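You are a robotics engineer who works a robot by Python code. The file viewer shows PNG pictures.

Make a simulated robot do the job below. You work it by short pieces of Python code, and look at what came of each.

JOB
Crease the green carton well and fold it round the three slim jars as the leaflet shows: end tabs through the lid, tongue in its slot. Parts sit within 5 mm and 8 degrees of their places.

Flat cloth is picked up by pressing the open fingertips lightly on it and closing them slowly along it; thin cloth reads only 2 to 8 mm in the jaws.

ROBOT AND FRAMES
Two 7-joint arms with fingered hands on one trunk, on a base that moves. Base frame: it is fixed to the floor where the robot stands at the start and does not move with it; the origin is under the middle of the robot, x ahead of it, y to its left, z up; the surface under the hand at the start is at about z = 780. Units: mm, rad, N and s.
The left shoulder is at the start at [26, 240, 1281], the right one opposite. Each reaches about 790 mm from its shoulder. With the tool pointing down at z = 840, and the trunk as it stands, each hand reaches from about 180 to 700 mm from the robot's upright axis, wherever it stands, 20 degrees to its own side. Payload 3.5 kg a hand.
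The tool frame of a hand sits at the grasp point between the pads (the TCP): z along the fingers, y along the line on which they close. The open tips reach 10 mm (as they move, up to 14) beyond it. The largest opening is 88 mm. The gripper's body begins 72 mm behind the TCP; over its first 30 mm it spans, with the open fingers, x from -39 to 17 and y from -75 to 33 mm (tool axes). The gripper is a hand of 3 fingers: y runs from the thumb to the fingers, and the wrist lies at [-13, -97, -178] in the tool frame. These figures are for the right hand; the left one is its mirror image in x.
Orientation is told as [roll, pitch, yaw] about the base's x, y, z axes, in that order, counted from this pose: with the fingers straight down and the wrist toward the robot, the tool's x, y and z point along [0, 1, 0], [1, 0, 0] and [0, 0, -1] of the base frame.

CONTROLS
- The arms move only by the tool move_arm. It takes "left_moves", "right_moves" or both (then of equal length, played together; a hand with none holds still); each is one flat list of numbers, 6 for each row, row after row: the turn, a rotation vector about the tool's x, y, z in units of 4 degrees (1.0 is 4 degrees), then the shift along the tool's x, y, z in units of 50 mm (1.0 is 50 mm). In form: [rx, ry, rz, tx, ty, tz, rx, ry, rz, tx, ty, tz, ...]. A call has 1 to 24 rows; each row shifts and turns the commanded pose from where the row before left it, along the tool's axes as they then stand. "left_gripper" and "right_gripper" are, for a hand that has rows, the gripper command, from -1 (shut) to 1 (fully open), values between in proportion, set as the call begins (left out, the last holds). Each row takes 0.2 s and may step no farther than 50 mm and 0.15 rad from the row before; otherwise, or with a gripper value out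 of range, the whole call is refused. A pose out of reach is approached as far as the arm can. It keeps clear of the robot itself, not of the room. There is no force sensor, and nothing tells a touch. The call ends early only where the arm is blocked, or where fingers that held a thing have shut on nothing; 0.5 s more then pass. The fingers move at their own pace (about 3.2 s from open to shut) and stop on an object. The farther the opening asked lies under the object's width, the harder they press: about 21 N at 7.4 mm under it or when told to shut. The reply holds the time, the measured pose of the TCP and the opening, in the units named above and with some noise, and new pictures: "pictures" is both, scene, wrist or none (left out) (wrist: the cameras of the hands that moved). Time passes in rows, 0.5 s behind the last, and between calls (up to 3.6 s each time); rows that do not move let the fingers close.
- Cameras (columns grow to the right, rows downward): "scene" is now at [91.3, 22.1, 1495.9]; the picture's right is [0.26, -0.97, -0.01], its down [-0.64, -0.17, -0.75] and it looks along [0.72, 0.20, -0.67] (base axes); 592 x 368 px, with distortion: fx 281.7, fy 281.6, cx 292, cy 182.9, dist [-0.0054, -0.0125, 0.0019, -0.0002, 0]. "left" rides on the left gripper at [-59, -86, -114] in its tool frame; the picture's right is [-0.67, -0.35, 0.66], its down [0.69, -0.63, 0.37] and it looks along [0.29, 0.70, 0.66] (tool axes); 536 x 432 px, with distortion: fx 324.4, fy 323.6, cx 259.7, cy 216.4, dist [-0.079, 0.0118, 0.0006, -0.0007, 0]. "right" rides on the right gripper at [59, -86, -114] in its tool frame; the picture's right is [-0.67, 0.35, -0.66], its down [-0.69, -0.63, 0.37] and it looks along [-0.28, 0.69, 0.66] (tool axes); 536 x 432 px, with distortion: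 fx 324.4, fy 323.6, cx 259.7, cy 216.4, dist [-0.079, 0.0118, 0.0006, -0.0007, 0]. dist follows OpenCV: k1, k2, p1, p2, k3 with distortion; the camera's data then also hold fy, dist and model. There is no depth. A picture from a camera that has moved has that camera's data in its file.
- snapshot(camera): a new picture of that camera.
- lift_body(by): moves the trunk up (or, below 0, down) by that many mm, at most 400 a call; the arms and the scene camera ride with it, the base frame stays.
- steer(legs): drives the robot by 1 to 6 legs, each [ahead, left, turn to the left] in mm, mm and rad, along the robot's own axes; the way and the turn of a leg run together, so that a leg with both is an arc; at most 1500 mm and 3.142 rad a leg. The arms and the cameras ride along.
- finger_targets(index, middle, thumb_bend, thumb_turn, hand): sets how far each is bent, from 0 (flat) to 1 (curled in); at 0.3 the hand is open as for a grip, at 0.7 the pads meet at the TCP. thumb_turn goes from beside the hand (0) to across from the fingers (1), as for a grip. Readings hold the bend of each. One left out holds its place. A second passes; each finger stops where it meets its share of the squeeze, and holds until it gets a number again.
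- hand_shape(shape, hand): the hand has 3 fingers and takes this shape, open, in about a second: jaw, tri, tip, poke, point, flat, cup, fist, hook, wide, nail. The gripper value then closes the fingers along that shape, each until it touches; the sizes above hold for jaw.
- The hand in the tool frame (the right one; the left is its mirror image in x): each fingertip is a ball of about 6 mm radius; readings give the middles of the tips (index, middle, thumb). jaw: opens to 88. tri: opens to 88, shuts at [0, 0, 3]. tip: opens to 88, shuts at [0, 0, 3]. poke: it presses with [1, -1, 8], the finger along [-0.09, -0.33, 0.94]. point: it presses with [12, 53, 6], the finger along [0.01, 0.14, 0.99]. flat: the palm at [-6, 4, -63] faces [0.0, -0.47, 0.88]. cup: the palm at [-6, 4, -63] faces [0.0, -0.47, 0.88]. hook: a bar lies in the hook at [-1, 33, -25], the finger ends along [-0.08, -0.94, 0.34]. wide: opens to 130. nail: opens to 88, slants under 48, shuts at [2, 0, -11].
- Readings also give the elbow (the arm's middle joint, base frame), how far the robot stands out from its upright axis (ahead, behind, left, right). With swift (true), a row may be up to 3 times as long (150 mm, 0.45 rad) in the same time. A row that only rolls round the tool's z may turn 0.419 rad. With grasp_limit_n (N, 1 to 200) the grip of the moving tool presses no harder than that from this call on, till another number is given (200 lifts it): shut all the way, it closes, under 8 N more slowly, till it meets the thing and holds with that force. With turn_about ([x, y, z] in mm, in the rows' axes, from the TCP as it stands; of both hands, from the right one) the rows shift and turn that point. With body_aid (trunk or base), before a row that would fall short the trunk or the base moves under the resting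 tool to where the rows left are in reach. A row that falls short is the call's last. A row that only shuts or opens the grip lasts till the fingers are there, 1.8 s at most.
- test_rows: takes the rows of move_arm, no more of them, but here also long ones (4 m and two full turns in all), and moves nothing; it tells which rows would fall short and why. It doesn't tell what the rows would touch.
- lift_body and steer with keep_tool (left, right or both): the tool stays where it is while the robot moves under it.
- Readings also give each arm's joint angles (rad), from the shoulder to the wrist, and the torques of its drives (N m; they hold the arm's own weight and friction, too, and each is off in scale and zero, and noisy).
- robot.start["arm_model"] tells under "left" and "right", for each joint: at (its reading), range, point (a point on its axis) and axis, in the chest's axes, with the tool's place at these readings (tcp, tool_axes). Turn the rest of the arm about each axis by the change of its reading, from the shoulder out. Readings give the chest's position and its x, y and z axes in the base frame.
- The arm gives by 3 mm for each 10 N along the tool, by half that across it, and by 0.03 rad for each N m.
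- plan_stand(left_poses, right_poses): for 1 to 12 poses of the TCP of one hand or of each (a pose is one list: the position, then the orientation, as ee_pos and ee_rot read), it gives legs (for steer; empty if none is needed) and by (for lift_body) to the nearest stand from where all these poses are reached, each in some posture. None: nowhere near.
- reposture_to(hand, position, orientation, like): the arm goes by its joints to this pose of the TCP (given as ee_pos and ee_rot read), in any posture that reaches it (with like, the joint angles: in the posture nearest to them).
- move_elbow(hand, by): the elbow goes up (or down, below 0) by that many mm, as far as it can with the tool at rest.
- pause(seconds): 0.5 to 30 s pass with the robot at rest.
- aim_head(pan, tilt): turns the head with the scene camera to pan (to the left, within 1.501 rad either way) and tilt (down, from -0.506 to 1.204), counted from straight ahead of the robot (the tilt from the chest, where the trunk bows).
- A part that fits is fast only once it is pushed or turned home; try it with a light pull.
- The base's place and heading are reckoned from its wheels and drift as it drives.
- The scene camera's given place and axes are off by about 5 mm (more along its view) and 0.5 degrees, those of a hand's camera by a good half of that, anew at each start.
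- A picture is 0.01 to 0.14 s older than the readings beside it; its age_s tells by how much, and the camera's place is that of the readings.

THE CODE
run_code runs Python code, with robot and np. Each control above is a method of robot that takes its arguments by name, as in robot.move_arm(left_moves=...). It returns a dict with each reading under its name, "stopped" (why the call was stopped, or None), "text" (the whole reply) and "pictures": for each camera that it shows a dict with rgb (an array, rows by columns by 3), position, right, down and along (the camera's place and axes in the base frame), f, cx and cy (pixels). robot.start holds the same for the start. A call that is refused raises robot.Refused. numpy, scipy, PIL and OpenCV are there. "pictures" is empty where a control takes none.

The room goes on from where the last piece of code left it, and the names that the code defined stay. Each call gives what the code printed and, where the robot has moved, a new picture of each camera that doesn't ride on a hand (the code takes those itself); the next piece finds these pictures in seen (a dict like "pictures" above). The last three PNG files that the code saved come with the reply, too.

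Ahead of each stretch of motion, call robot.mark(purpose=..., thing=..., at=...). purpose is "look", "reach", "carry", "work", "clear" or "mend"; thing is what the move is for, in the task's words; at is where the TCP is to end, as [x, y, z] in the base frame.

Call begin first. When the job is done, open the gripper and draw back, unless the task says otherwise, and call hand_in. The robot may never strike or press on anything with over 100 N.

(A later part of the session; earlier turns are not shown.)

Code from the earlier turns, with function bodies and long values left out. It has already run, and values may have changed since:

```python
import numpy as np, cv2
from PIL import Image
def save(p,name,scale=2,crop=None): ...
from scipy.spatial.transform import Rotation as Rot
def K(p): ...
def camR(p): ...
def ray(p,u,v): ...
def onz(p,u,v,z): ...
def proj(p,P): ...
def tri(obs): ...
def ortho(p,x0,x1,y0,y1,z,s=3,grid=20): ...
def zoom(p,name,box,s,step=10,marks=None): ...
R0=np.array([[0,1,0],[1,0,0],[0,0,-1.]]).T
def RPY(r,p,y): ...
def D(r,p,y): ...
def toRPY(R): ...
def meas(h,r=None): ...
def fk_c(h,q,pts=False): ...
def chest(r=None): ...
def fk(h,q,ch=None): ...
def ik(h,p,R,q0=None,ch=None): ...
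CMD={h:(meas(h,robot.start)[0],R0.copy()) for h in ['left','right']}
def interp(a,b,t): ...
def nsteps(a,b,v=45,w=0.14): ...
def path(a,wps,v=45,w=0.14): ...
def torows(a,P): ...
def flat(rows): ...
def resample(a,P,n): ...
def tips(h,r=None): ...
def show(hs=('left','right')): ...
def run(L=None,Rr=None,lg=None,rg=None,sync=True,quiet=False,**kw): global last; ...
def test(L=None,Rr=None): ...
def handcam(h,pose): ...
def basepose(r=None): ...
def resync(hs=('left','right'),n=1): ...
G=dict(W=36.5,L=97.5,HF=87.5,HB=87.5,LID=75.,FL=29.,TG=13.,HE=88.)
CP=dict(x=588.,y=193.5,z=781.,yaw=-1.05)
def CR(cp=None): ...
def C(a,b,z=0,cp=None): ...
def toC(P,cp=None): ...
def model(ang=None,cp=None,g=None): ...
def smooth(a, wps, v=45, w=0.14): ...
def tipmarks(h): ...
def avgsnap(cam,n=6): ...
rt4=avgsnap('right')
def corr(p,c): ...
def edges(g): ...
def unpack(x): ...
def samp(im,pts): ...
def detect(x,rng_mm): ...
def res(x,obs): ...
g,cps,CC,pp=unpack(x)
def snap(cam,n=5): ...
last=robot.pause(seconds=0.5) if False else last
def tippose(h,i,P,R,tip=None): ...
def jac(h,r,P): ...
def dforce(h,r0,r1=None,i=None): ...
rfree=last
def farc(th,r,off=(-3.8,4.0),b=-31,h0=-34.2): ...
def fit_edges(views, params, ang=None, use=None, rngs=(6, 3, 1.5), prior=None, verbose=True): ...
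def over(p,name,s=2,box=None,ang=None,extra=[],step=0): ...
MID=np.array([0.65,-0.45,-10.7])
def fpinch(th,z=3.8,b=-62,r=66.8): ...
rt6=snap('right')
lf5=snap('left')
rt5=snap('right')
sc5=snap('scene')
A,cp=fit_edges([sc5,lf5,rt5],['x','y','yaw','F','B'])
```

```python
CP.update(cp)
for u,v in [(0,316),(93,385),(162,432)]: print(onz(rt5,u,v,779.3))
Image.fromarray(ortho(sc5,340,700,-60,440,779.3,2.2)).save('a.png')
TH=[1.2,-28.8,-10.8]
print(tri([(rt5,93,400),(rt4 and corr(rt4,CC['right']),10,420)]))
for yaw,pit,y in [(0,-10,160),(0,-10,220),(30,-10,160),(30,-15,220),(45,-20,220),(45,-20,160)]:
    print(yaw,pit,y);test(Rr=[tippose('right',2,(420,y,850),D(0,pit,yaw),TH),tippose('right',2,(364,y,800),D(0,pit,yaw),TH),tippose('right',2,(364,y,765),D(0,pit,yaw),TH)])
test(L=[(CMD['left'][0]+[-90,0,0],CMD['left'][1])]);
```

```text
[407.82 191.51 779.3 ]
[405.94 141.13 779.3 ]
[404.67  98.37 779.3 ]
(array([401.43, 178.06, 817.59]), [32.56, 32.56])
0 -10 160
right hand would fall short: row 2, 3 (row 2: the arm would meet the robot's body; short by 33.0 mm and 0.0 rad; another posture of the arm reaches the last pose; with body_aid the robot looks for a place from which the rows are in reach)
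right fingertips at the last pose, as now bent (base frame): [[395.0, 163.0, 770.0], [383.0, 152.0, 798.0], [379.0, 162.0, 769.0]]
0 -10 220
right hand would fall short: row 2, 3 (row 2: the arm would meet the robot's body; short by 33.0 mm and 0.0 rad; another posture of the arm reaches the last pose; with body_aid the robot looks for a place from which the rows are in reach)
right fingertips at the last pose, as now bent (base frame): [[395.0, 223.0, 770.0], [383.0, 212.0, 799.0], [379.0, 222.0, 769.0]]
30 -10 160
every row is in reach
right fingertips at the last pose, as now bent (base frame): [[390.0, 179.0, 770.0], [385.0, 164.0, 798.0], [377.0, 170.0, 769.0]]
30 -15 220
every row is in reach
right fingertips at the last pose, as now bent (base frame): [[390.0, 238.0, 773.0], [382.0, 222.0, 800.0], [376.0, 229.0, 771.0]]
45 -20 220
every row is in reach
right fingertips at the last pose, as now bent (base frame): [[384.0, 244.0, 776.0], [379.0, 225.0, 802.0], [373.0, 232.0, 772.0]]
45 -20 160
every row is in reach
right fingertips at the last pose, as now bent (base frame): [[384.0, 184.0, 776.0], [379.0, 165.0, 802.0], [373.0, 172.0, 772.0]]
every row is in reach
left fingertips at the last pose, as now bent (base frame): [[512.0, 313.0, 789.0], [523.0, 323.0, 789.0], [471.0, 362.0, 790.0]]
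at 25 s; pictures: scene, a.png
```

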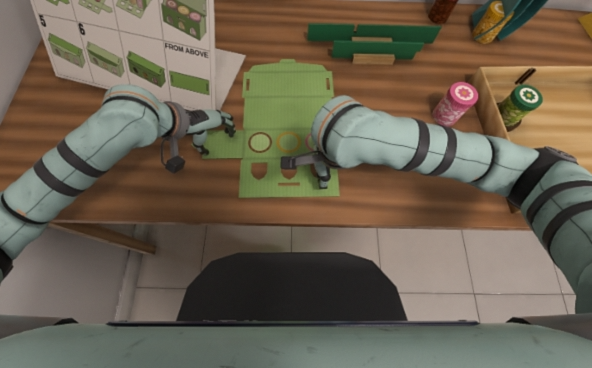

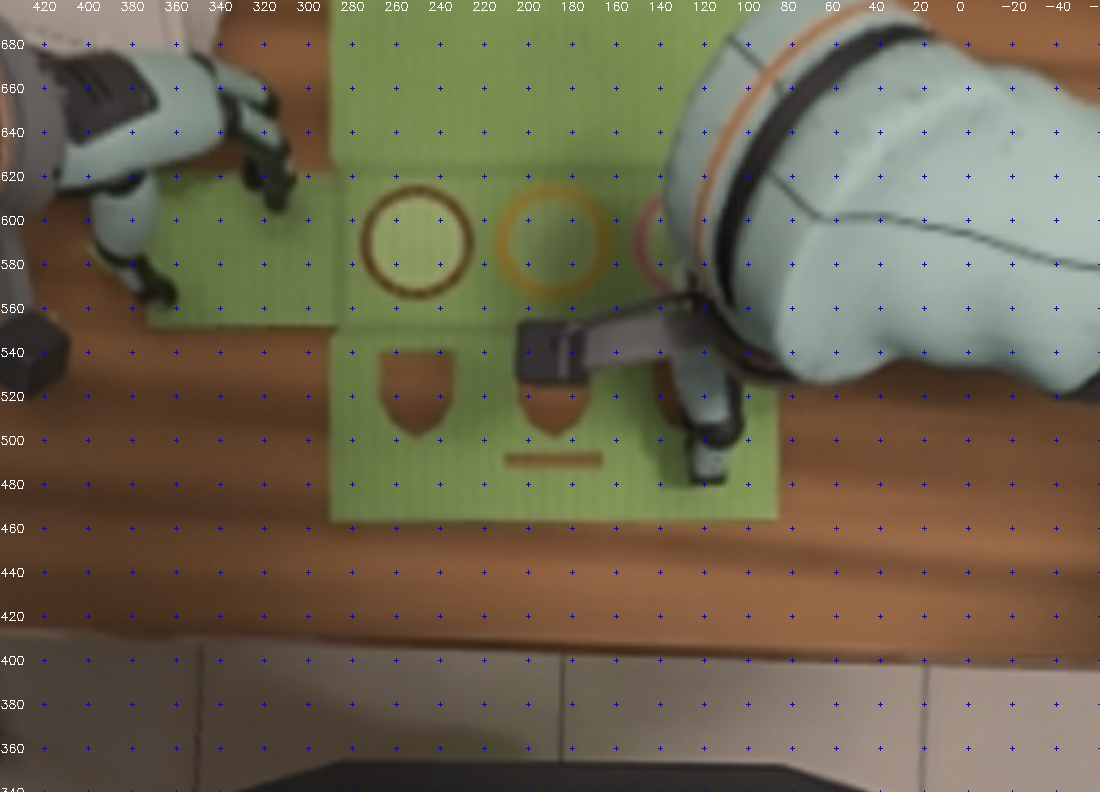

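```python
RD=D(0,0,0)
robot.mark(purpose='mend',thing='green carton: draw the front wall over the table edge',at=list(C(-27-82,-90,7)))
run(Rr=path(CMD['right'],[(C(-27,-90,26),RD,12),(C(-27,-90,13),RD,5)],w=0.07),rg=0.75,grasp_limit_n=200)
r0=last;print(last['right_fingertips'])
run(Rr=path(CMD['right'],[(C(-27,-90,7),RD,3)]),L=[(CMD['left'][0]+[0,0,-1.5],CMD['left'][1])])
print(toC(tips('right')),dforce('right',r0),dforce('left',r0))
dx=np.array([-82,0,0.])
run(Rr=path(CMD['right'],[(CMD['right'][0]+dx,None,10)]),L=path(CMD['left'],[(CMD['left'][0]+dx,None,10)]))
print(dforce('right',r0),dforce('left',r0))
CP['x']-=82
lf5=snap('left');rt5=snap('right');sc5=snap('scene')
A,cp=fit_edges([sc5,lf5,rt5],['x','y','yaw','F'],rngs=(8,4,1.5))
over(sc5,'a.png',5,(160,70,420,260));over(rt5,'b.png',2);
```

```text
right pos [557.9  97.7 795. ] err [-0.93  0.33  1.2 ] rpy [-0.2 -0.1 -0.1] rerr 0.26 open 78.5 
   q [0.766, 0.668, -1.103, 2.157, 0.85, -1.963, 2.023] tau [9.2, 2.26, 4.6, 3.35, -0.34, -0.05, 0.02] elbow [397.6, -195.7, 955.4]
[[0.3, 44.9, 2.7], [-6.5, -3.2, -39.9], [0.4, -45.5, 3.2]]
left pos [583.6 339.3 790.3] err [-1.56 -0.23  4.  ] rpy [ -0.3  -0.6 -46.1] rerr 0.72 open 49.9 
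   q [0.412, 0.796, -0.541, 2.053, 1.159, -1.297, 0.422] tau [8.28, 5.62, 2.39, 2.24, 0.24, -0.06, -0.03] elbow [320.7, 621.9, 935.4]
right pos [557.8  97.8 789.8] err [-1.03  0.43  2.  ] rpy [-0.2 -0.1 -0.1] rerr 0.26 open 78.5 
   q [0.761, 0.668, -1.112, 2.145, 0.831, -1.941, 2.014] tau [7.28, 2.63, 2.92, 1.95, 0.16, 0.09, -0.07] elbow [396.5, -194.7, 951.9]
[[ 16.87 -89.28   6.39]
 [-31.31 -95.91  48.92]
 [-73.53 -89.19   5.71]] [-0.35  0.08  6.05] [ 1.04 -0.24  1.62]
left pos [501.8 339.  792.3] err [-1.36 -0.53  6.  ] rpy [ -0.3  -0.3 -45.9] rerr 0.46 open 49.2 
   q [0.208, 0.855, -0.546, 2.313, 1.026, -1.323, 0.543] tau [5.71, 6.24, 1.9, 2.23, 0.07, -0.04, -0.03] elbow [262.8, 638.1, 934.3]
right pos [476.  100.1 788.3] err [-0.83  2.73  0.5 ] rpy [-0.2 -0.1 -0.1] rerr 0.26 open 78.8 
   q [0.588, 0.635, -1.175, 2.354, 0.773, -2.199, 2.171] tau [4.61, 1.74, 2.3, 2.4, 0.29, 0.0, -0.05] elbow [352.0, -194.8, 919.9]
[1.64 1.46 4.28] [-0.42  0.33  3.47]
[127, 61, 49] 43.1 {'x': (508.16, 0.29), 'y': (186.79, 0.31), 'yaw': (-1.02, 0.06), 'F': (-0.24, 0.32)}
at 31 s; pictures: scene, a.png, b.png
```

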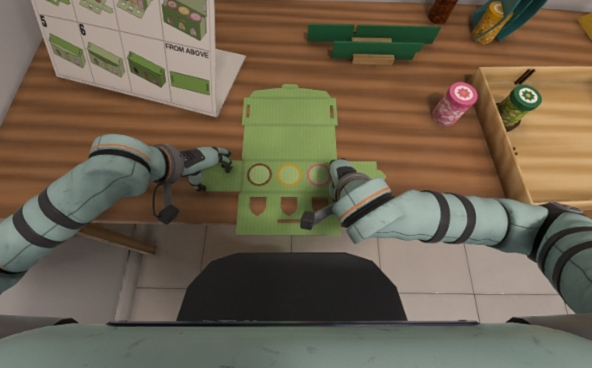

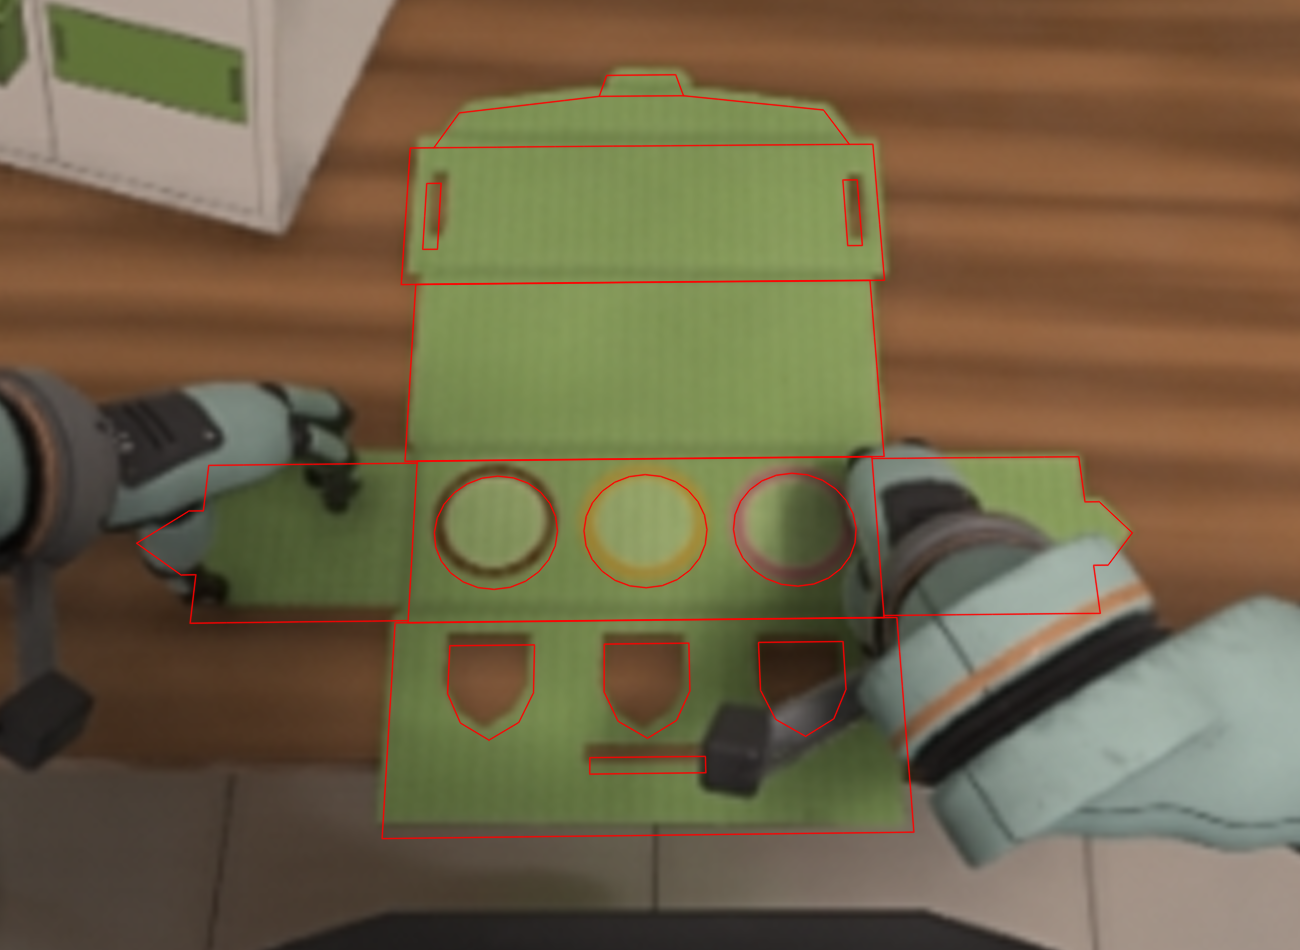

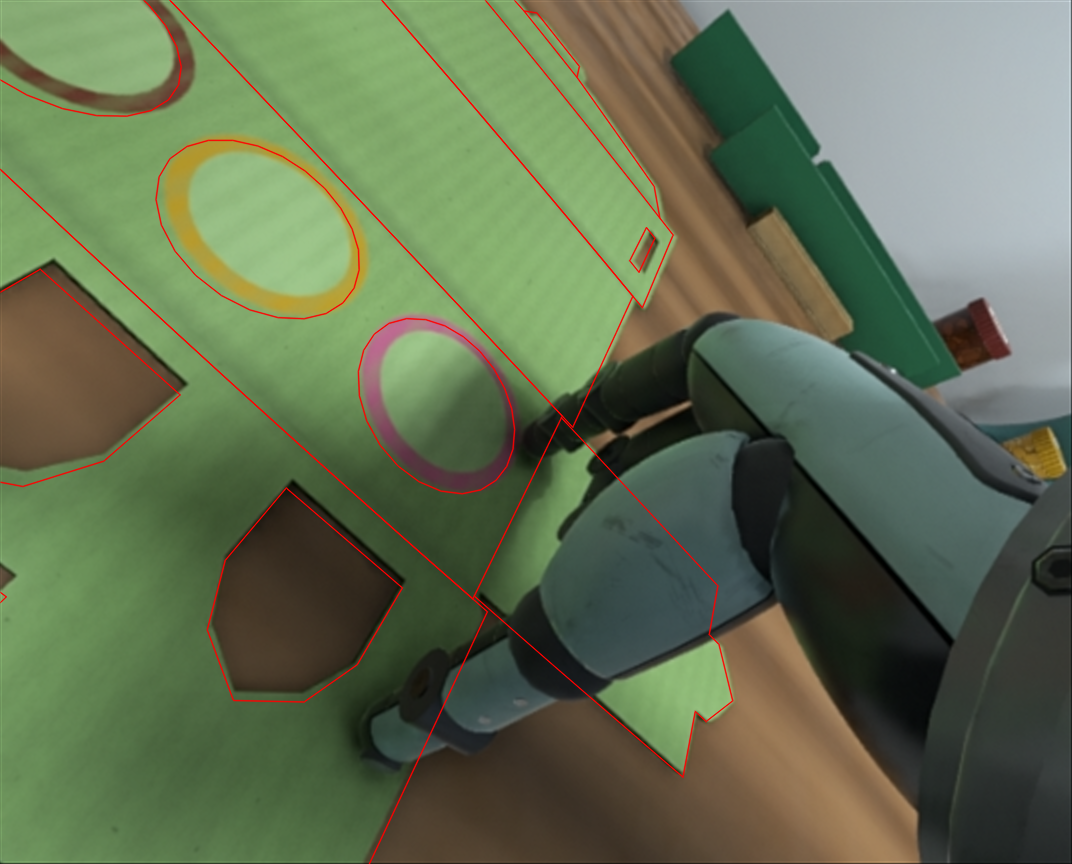

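```python
CP.update(cp)
RH=D(0,-27,35);bb=-12
def thumb(P,R=RH): return tippose('right',2,P,R,TH)
def fpush(th,r=76,d=8.3,b=bb):
    t=np.radians(th);return C(-G['W']-r*np.cos(t)-d*np.sin(t),b,r*np.sin(t)-d*np.cos(t))
W=[(CMD['right'][0]+[-8,3,24],D(0,-2,2)),thumb(C(-139,bb-10,26)),thumb(C(-140,bb-10,-12)),thumb(C(-116,bb,-12))]
t=test(Rr=W+[thumb(fpush(45)),thumb(fpush(90)),thumb(fpush(130))])
assert 'every row' in t
robot.mark(purpose='reach',thing='green carton: front wall',at=list(W[-1][0]))
run(Rr=smooth(CMD['right'],W[:2],14,0.08),L=[(CMD['left'][0]+[0,0,-1],CMD['left'][1])],rg=0.0)
print(last['right_fingertips'],toC(tips('left')));r1=last
run(Rr=path(CMD['right'],W[2:],8))
print(toC(tips('right')),dforce('right',r1),dforce('left',r0))
rt5=snap('right');over(rt5,'b.png',2);
```

```text
every row is in reach
right fingertips at the last pose, as now bent (base frame): [[573.0, 215.0, 866.0], [526.0, 174.0, 882.0], [507.0, 169.0, 825.0]]
left pos [501.6 339.7 790.8] err [-1.56  0.17  5.5 ] rpy [ -0.2  -0.6 -46. ] rerr 0.67 open 50.6 
   q [0.202, 0.855, -0.543, 2.316, 1.019, -1.314, 0.538] tau [4.33, 5.5, 1.54, 1.55, 0.15, -0.13, -0.04] elbow [263.3, 640.5, 937.2]
right pos [392.  184.4 812.4] err [-2.52  0.58  2.15] rpy [ -0.1 -27.4  34.8] rerr 0.49 open 43.6 
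   q [0.761, 0.609, -1.82, 2.424, -0.131, -1.805, 2.012] tau [5.75, 2.06, 2.4, 4.54, -0.48, -0.05, 0.03] elbow [384.1, -183.5, 931.4]
[[0.8, 28.2, -10.6], [-7.2, -2.8, -38.7], [-0.2, -29.0, -11.3]] [[ 10.34 126.4    7.98]
 [ 20.37 136.44   7.02]
 [-32.43 174.85   7.65]]
right pos [416.3 194.  773.3] err [-1.39  0.59  1.05] rpy [ -0.1 -27.3  34.7] rerr 0.46 open 43.6 
   q [0.817, 0.585, -1.843, 2.258, -0.164, -1.681, 2.091] tau [6.42, 1.74, 3.13, 3.96, -0.48, -0.11, 0.04] elbow [401.4, -168.6, 935.9]
[[ -76.04   18.02   14.84]
 [-104.23  -12.04   25.62]
 [-117.01  -12.64  -10.75]] [-2.05 -1.34  1.55] [-0.09  1.34  5.86]
at 36 s; pictures: scene, b.png
```

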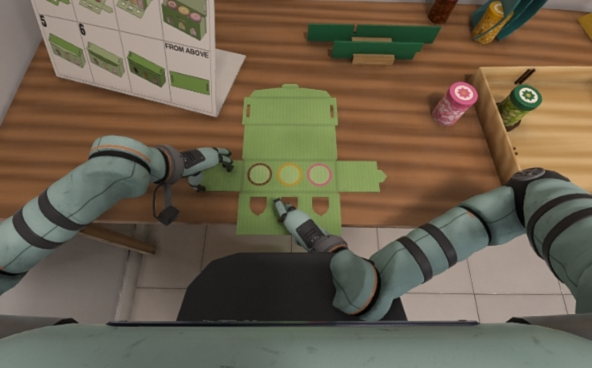

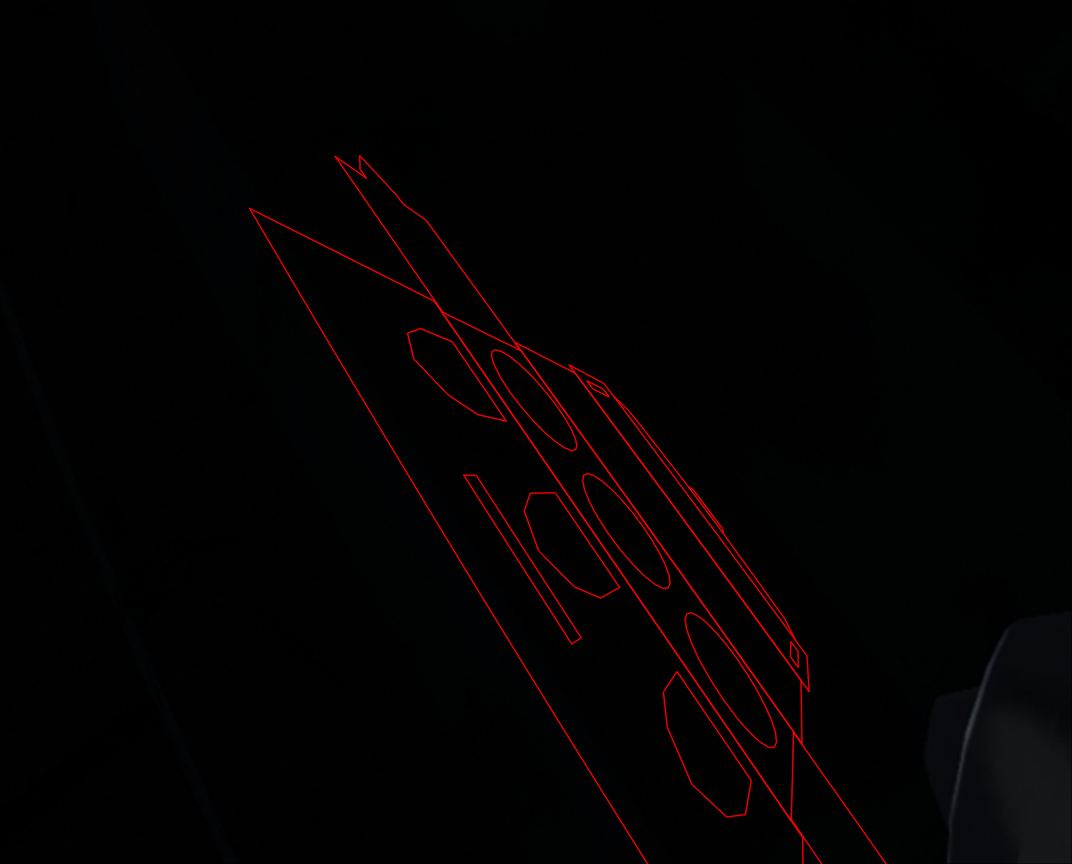

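```python
robot.mark(purpose='work',thing='green carton: crease the front wall',at=list(thumb(fpush(50))[0]))
run(Rr=[thumb(fpush(t,r)) for t,r in ((0,79),(4,78),(9,77),(15,75),(22,75),(29,75),(36,75),(43,75),(50,75))])
print(toC(tips('right')),dforce('right',r1),dforce('left',r0))
lf5=snap('left');rt5=snap('right');sc5=snap('scene')
A,cp=fit_edges([sc5,lf5,rt5],['x','y','yaw','F'],ang=dict(F=50),rngs=(8,4,1.5))
over(lf5,'a.png',2,ang=A);over(rt5,'b.png',2,ang=A);
```

```text
STOPPED time_s: 38.3
left_ee_pos: [500.7, 337.8, 792.6]
left_ee_rot: [-0.006, -0.009, -0.8]
left_opening: 55.1
left_shape: jaw
left_bend: [0.46, 0.46, 0.44, 1.0]
left_fingertips: [[-4.8, 32.5, 2.4], [9.4, 32.5, 3.3], [-0.3, -33.0, 2.9]]
left_joint angles: [0.202, 0.855, -0.543, 2.323, 1.019, -1.323, 0.548]
left_joint torques: [5.92, 6.67, 1.88, 2.33, 0.1, -0.12, -0.02]
left_elbow: [264.0, 639.9, 938.2]
right_ee_pos: [428.9, 193.9, 815.9]
right_ee_rot: [-0.001, -0.476, 0.613]
right_opening: 43.8
right_shape: nail
right_bend: [0.57, 0.93, 0.38, 1.0]
right_fingertips: [[0.8, 28.2, -10.6], [-7.2, -2.8, -38.7], [-0.3, -29.4, -12.5]]
right_joint angles: [0.869, 0.62, -1.759, 2.396, -0.028, -1.737, 2.023]
right_joint torques: [6.69, 1.73, 3.42, 3.81, -0.71, -0.16, 0.03]
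right_elbow: [412.4, -176.9, 950.5]
right joints allow a turn about the tool's z of: [0.873, -2.618]
trunk travel left (down, up): [-224.0, 230.0]
robot x, y, heading: [155.0, 187.3, -0.009]
stands out: [400.0, 261.0, 529.0, 429.0]
chest position: [165.6, 187.4, 1147.8]
chest axes: [[0.9897, -0.011, -0.1426], [0.011, 0.9999, -0.0003], [0.1426, -0.0012, 0.9898]]
head pan, tilt: [0.002, 1.051]
stopped in row 7 (left hand): the held thing left the tool; the commanded pose is now the measured one
Traceback (most recent call last):
  File "code25", line 3, in <module>
    run(Rr=[thumb(fpush(t,r)) for t,r in ((0,79),(4,78),(9,77),(15,75),(22,75),(29,75),(36,75),(43,75),(50,75))])
    ~~~^^^^^^^^^^^^^^^^^^^^^^^^^^^^^^^^^^^^^^^^^^^^^^^^^^^^^^^^^^^^^^^^^^^^^^^^^^^^^^^^^^^^^^^^^^^^^^^^^^^^^^^^^^
  File "code7", line 51, in run
    raise RuntimeError('stopped')
RuntimeError: stopped
at 38 s; pictures: scene
```

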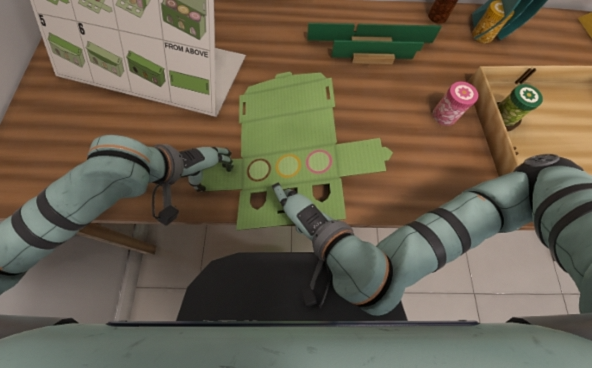

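```python
resync()
print(toC(tips('right')),dforce('right',r1,i=2),dforce('left',r0))
lf5=snap('left');rt5=snap('right');sc5=snap('scene')
zoom(lf5,'a.png',(0,0,536,432),2.5,20);zoom(rt5,'b.png',(0,0,536,432),2.5,20);zoom(sc5,'c.png',(170,60,410,250),5.5);
```

```text
[[ -63.54   18.27   57.44]
 [ -91.49  -12.02   68.22]
 [-104.94  -13.33   32.74]] [-2.76 -2.01  1.23] [ 0.33 -0.41  2.65]
at 38 s; pictures: a.png, b.png, c.png
```

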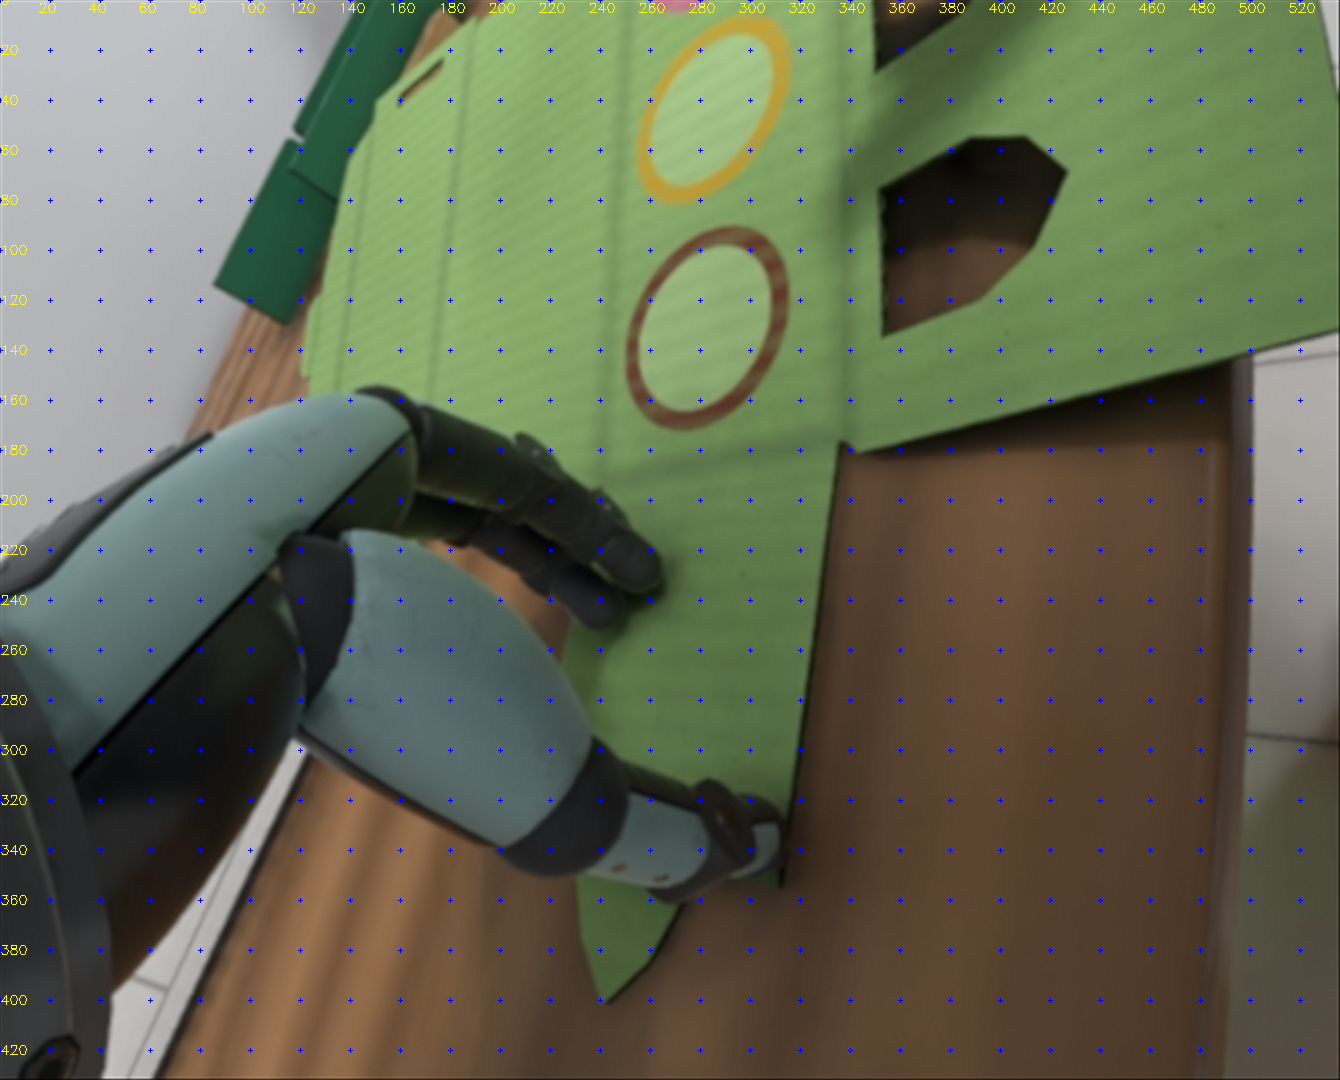

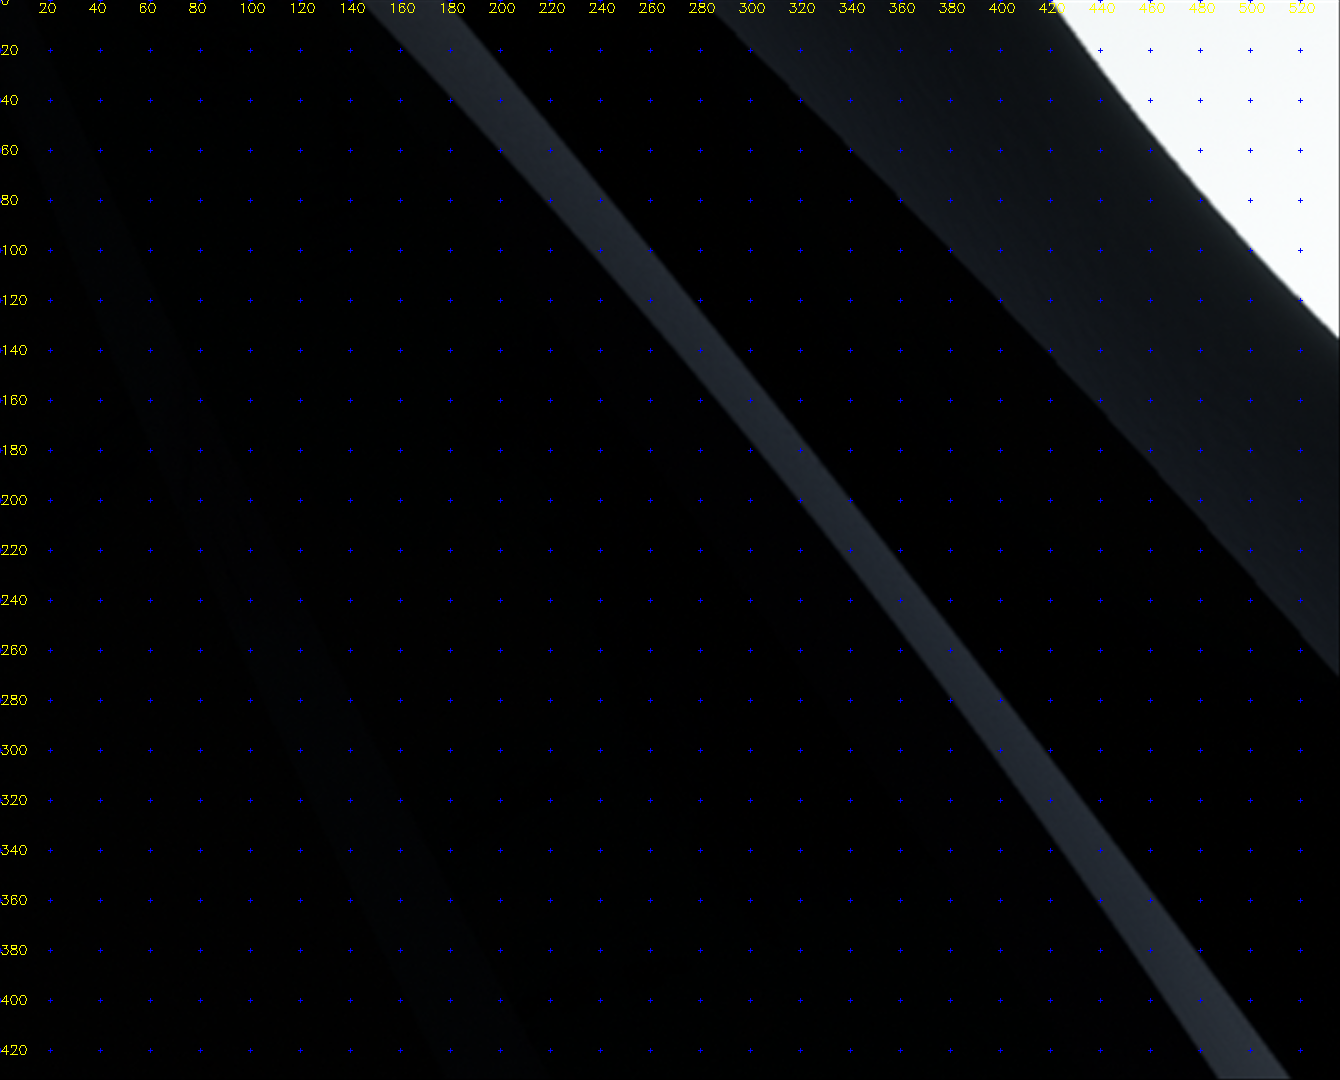

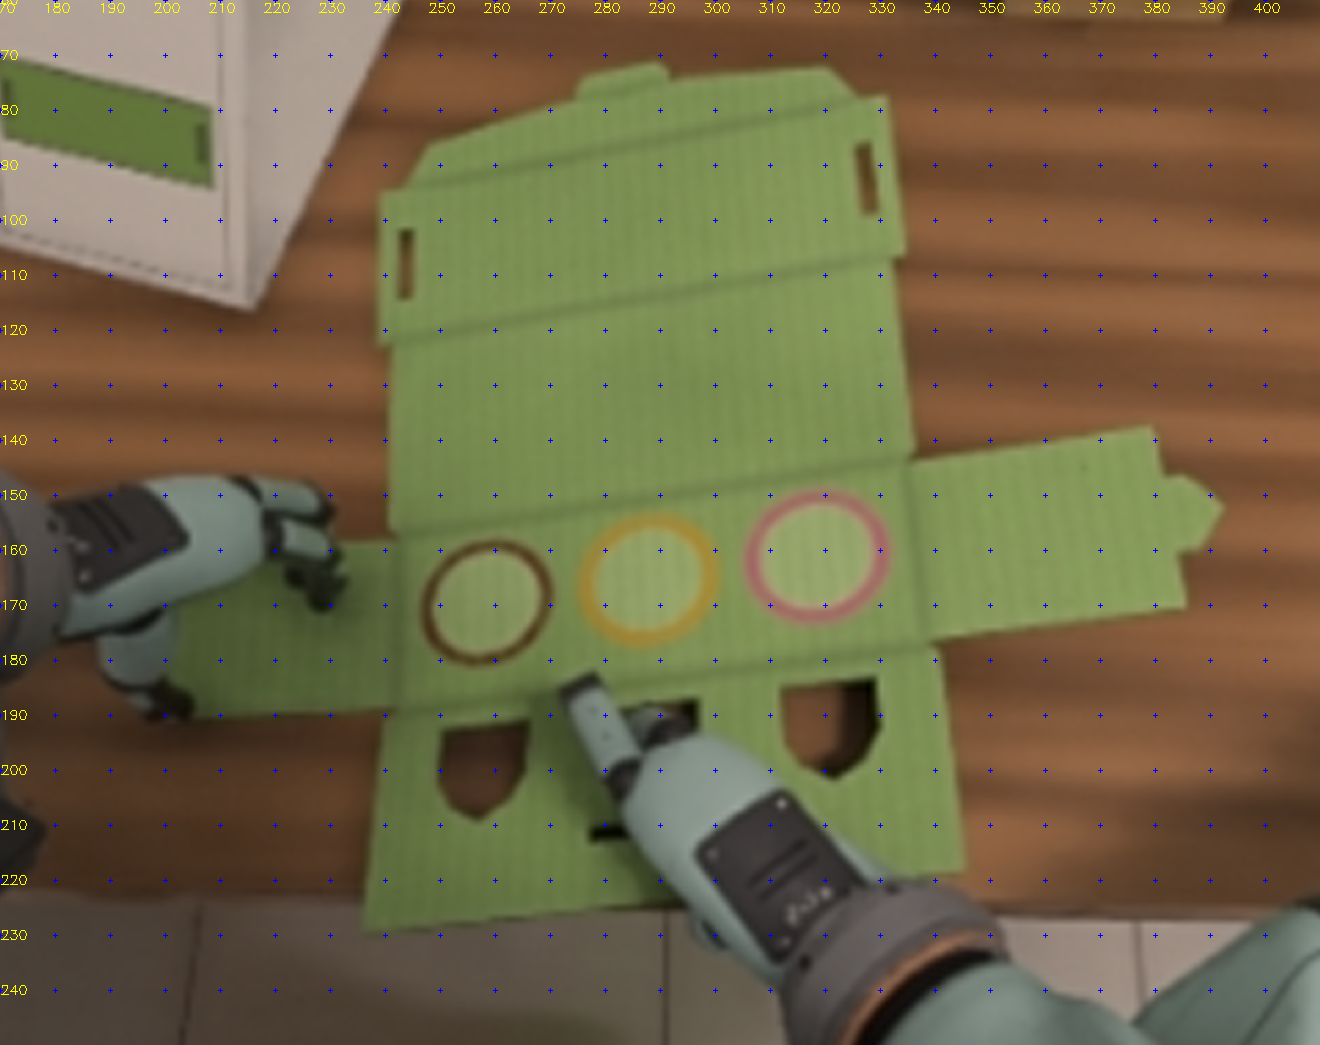

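```python
def Dl(yaw,pitch=0,roll=0):
    # yaw about z, pitch, then roll about the hand's own forward line
    return Rot.from_euler('z',yaw,degrees=True).as_matrix()@Rot.from_euler('x',roll,degrees=True).as_matrix()@Rot.from_euler('y',pitch,degrees=True).as_matrix()@R0
RL=Dl(-72,0,-18);print(RL@np.array([13,-97,-178]))
pl=CMD['left'][0]
WL=[(pl+[0,0,45],D(0,0,-48)),(np.array([572,300,850.]),RL)]
tp=tips('right')[2];RH=D(0,-15,30)
WR=[thumb(tp+[55,0,-14],RH)]
t=test(L=WL);assert 'every row' in t
robot.mark(purpose='mend',thing='green carton: hold the floor panel',at=list(WL[-1][0]))
Lp=smooth(CMD['left'],WL,14,0.07);Rp=[CMD['right']]*3+resample(CMD['right'],WR,len(Lp)-3)
run(L=Lp,Rr=Rp,lg=0.72)
lf5=snap('left');rt5=snap('right');sc5=snap('scene')
zoom(lf5,'a.png',(0,0,536,432),2,0);zoom(rt5,'b.png',(0,0,536,432),2,0);zoom(sc5,'c.png',(170,50,410,240),5.5);
```

```text
[ 34.1  113.07 165.27]
every row is in reach
left fingertips at the last pose, as now bent (base frame): [[577.0, 268.0, 848.0], [589.0, 272.0, 844.0], [561.0, 331.0, 847.0]]
left pos [571.7 299.2 850.1] err [-0.3 -0.8  0.1] rpy [-17.8  -0.2 -72.1] rerr 0.32 open 75.7 
   q [0.721, 0.827, -0.627, 1.829, 1.955, -1.482, 0.08] tau [13.62, 6.55, 4.37, 2.16, 0.27, 0.31, -0.02] elbow [393.7, 611.8, 979.5]
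right pos [484.5 189.1 796.5] err [-0.62 -0.5  -0.06] rpy [  0.1 -14.8  29.7] rerr 0.35 open 43.8 
   q [0.951, 0.62, -1.571, 2.279, 0.363, -1.667, 1.958] tau [8.43, 2.17, 3.86, 3.16, -0.54, -0.05, 0.0] elbow [435.9, -168.5, 972.9]
at 41 s; pictures: scene, a.png, b.png, c.png
```

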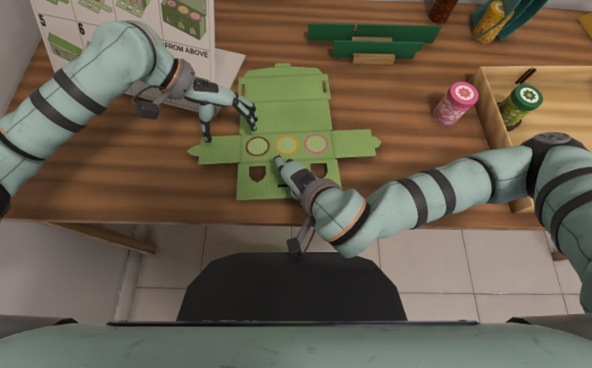

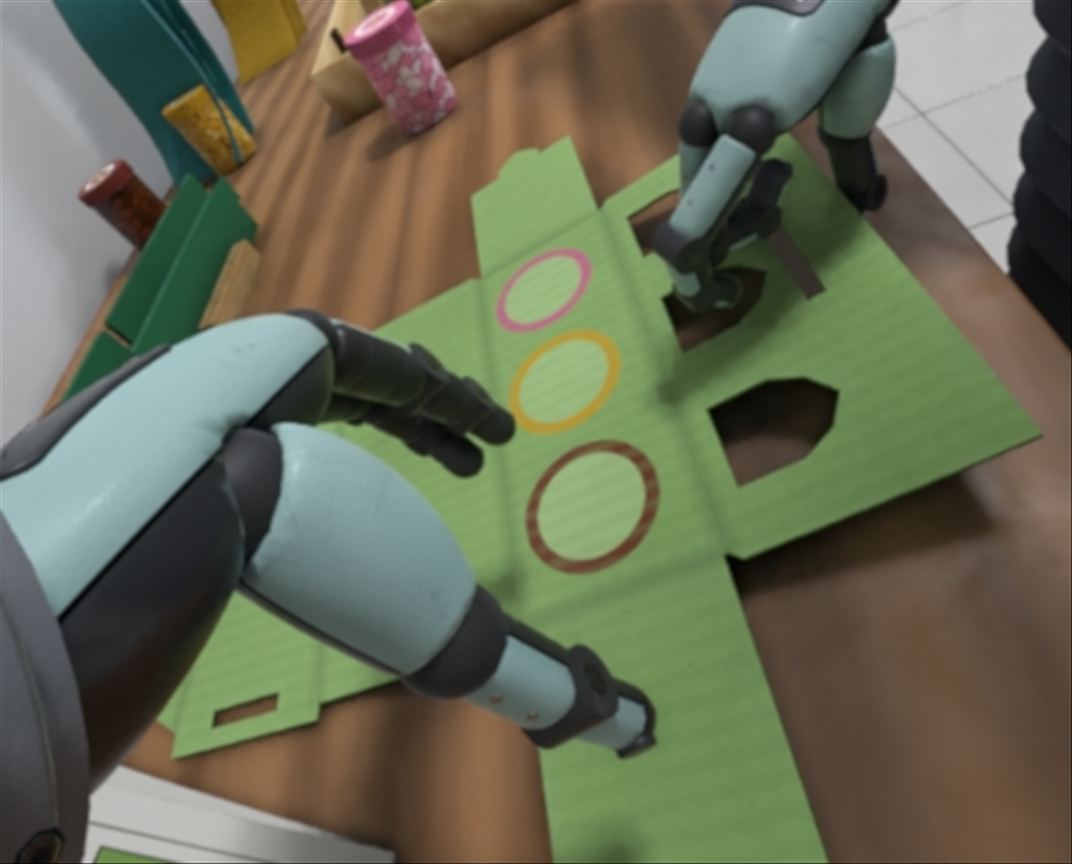

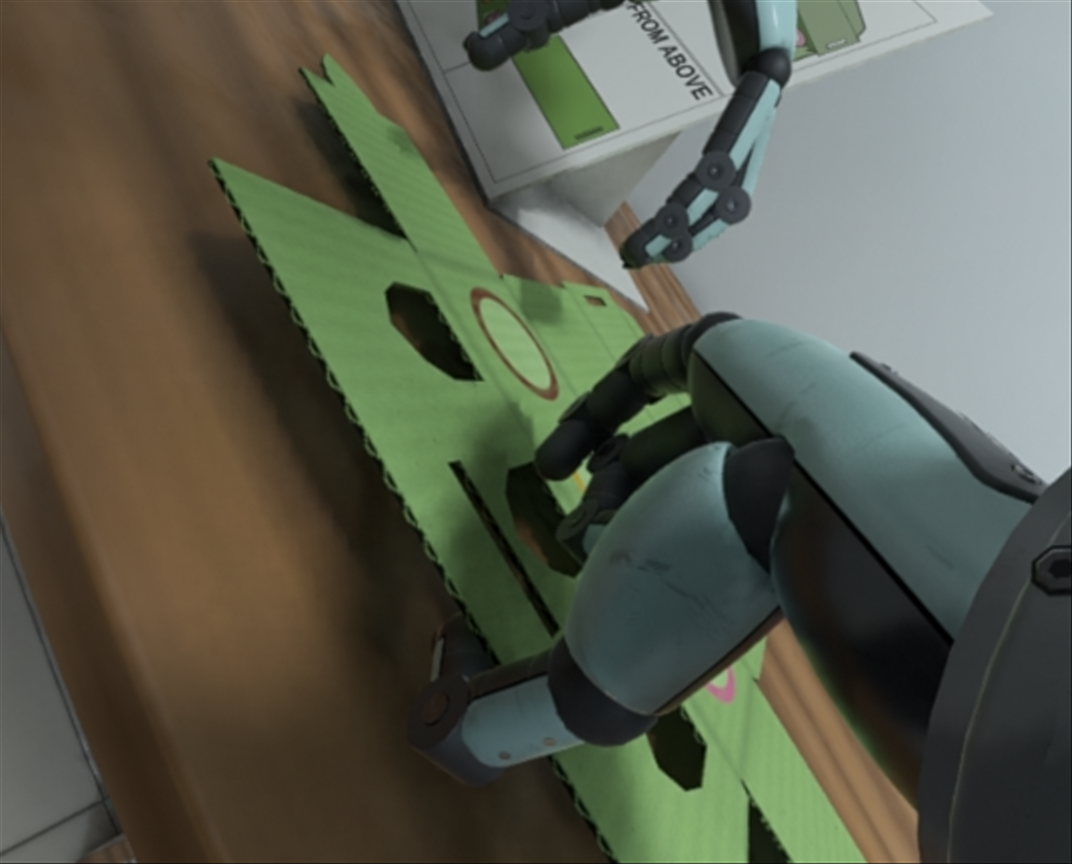

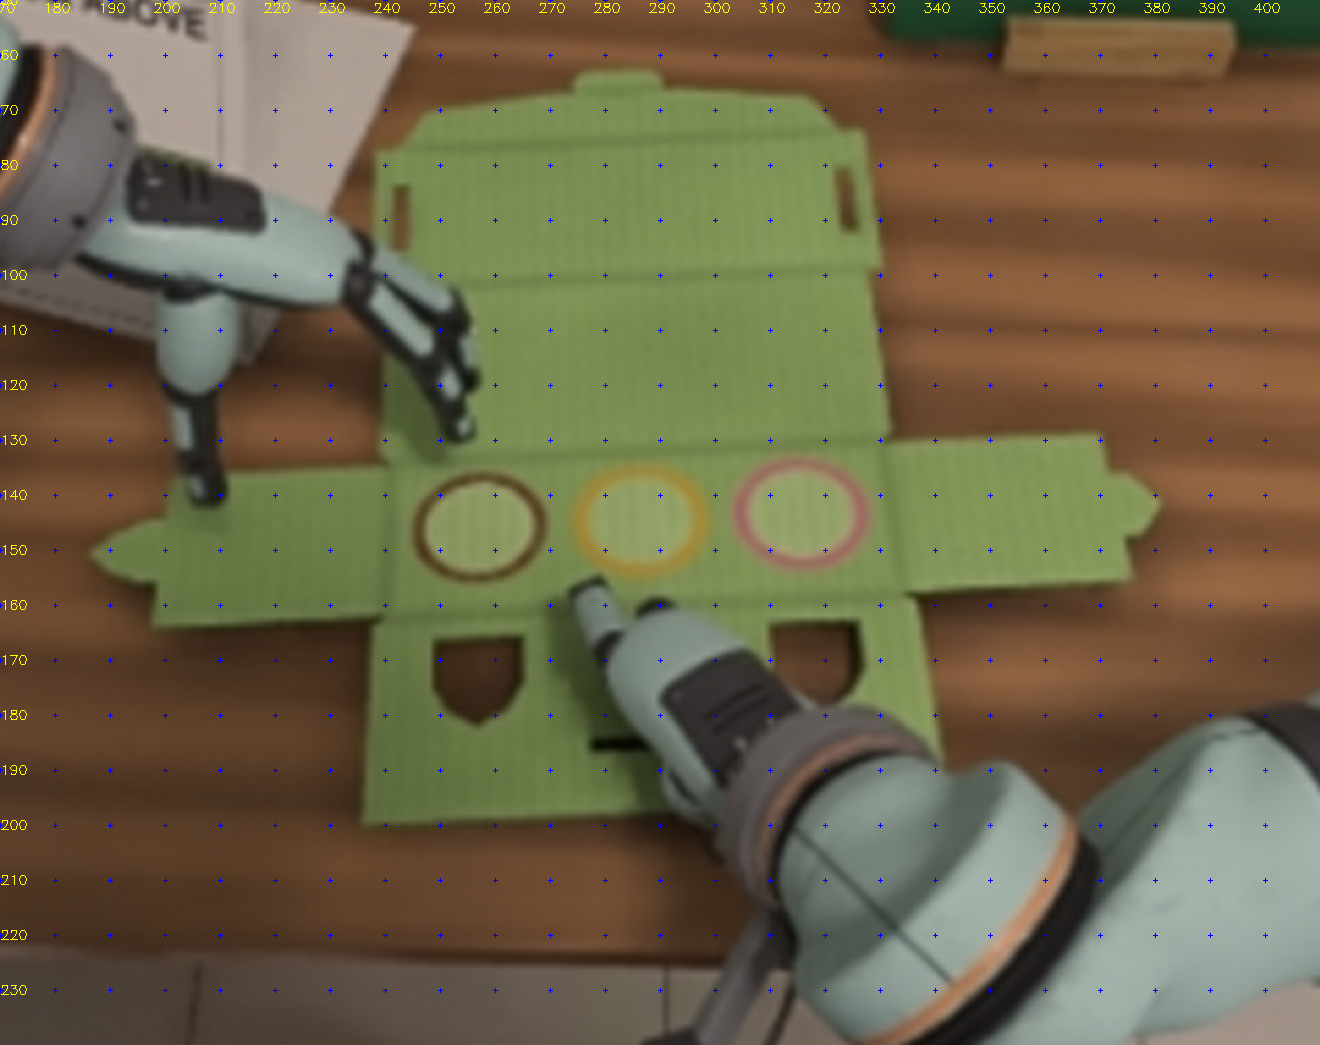

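```python
def CR(cp=None):
    cp=cp or CP;return Rot.from_euler('xyz',[cp.get('roll',0),cp.get('pitch',0),cp['yaw']],degrees=True).as_matrix()
ZT=CP['z']
CP.update(x=575,y=192,z=ZT+14,yaw=1.8,pitch=3.5,roll=0)
A,cp=fit_edges([sc5,lf5,rt5],['x','y','z','yaw','pitch','roll','F','EL','ER','B'],ang=dict(F=3,EL=4),rngs=(8,4,1.5))
CP.update(cp);print(toC(tips('right')),toC(tips('left')),last['left_fingertips'])
over(lf5,'a.png',2,ang=A);over(rt5,'b.png',2,ang=A,extra=tipmarks('right'));
```

```text
[123, 102, 51] 32.7 {'x': (572.12, 0.36), 'y': (191.81, 0.34), 'z': (791.62, 0.38), 'yaw': (2.18, 0.06), 'pitch': (6.89, 0.28), 'roll': (-0.07, 0.09), 'F': (2.12, 0.51), 'EL': (-0.28, 0.66), 'ER': (0.69, 0.28), 'B': (4.99, 0.37)}
[[ -68.46   12.64   14.26]
 [ -99.8   -11.66   29.8 ]
 [-115.19  -12.76   -4.29]] [[  2.82  63.35  57.65]
 [ 16.97  67.1   55.38]
 [-15.58 148.88  54.05]] [[-5.2, 43.9, 3.6], [9.6, 44.0, 3.0], [0.0, -43.5, 3.1]]
at 41 s; pictures: a.png, b.png
```

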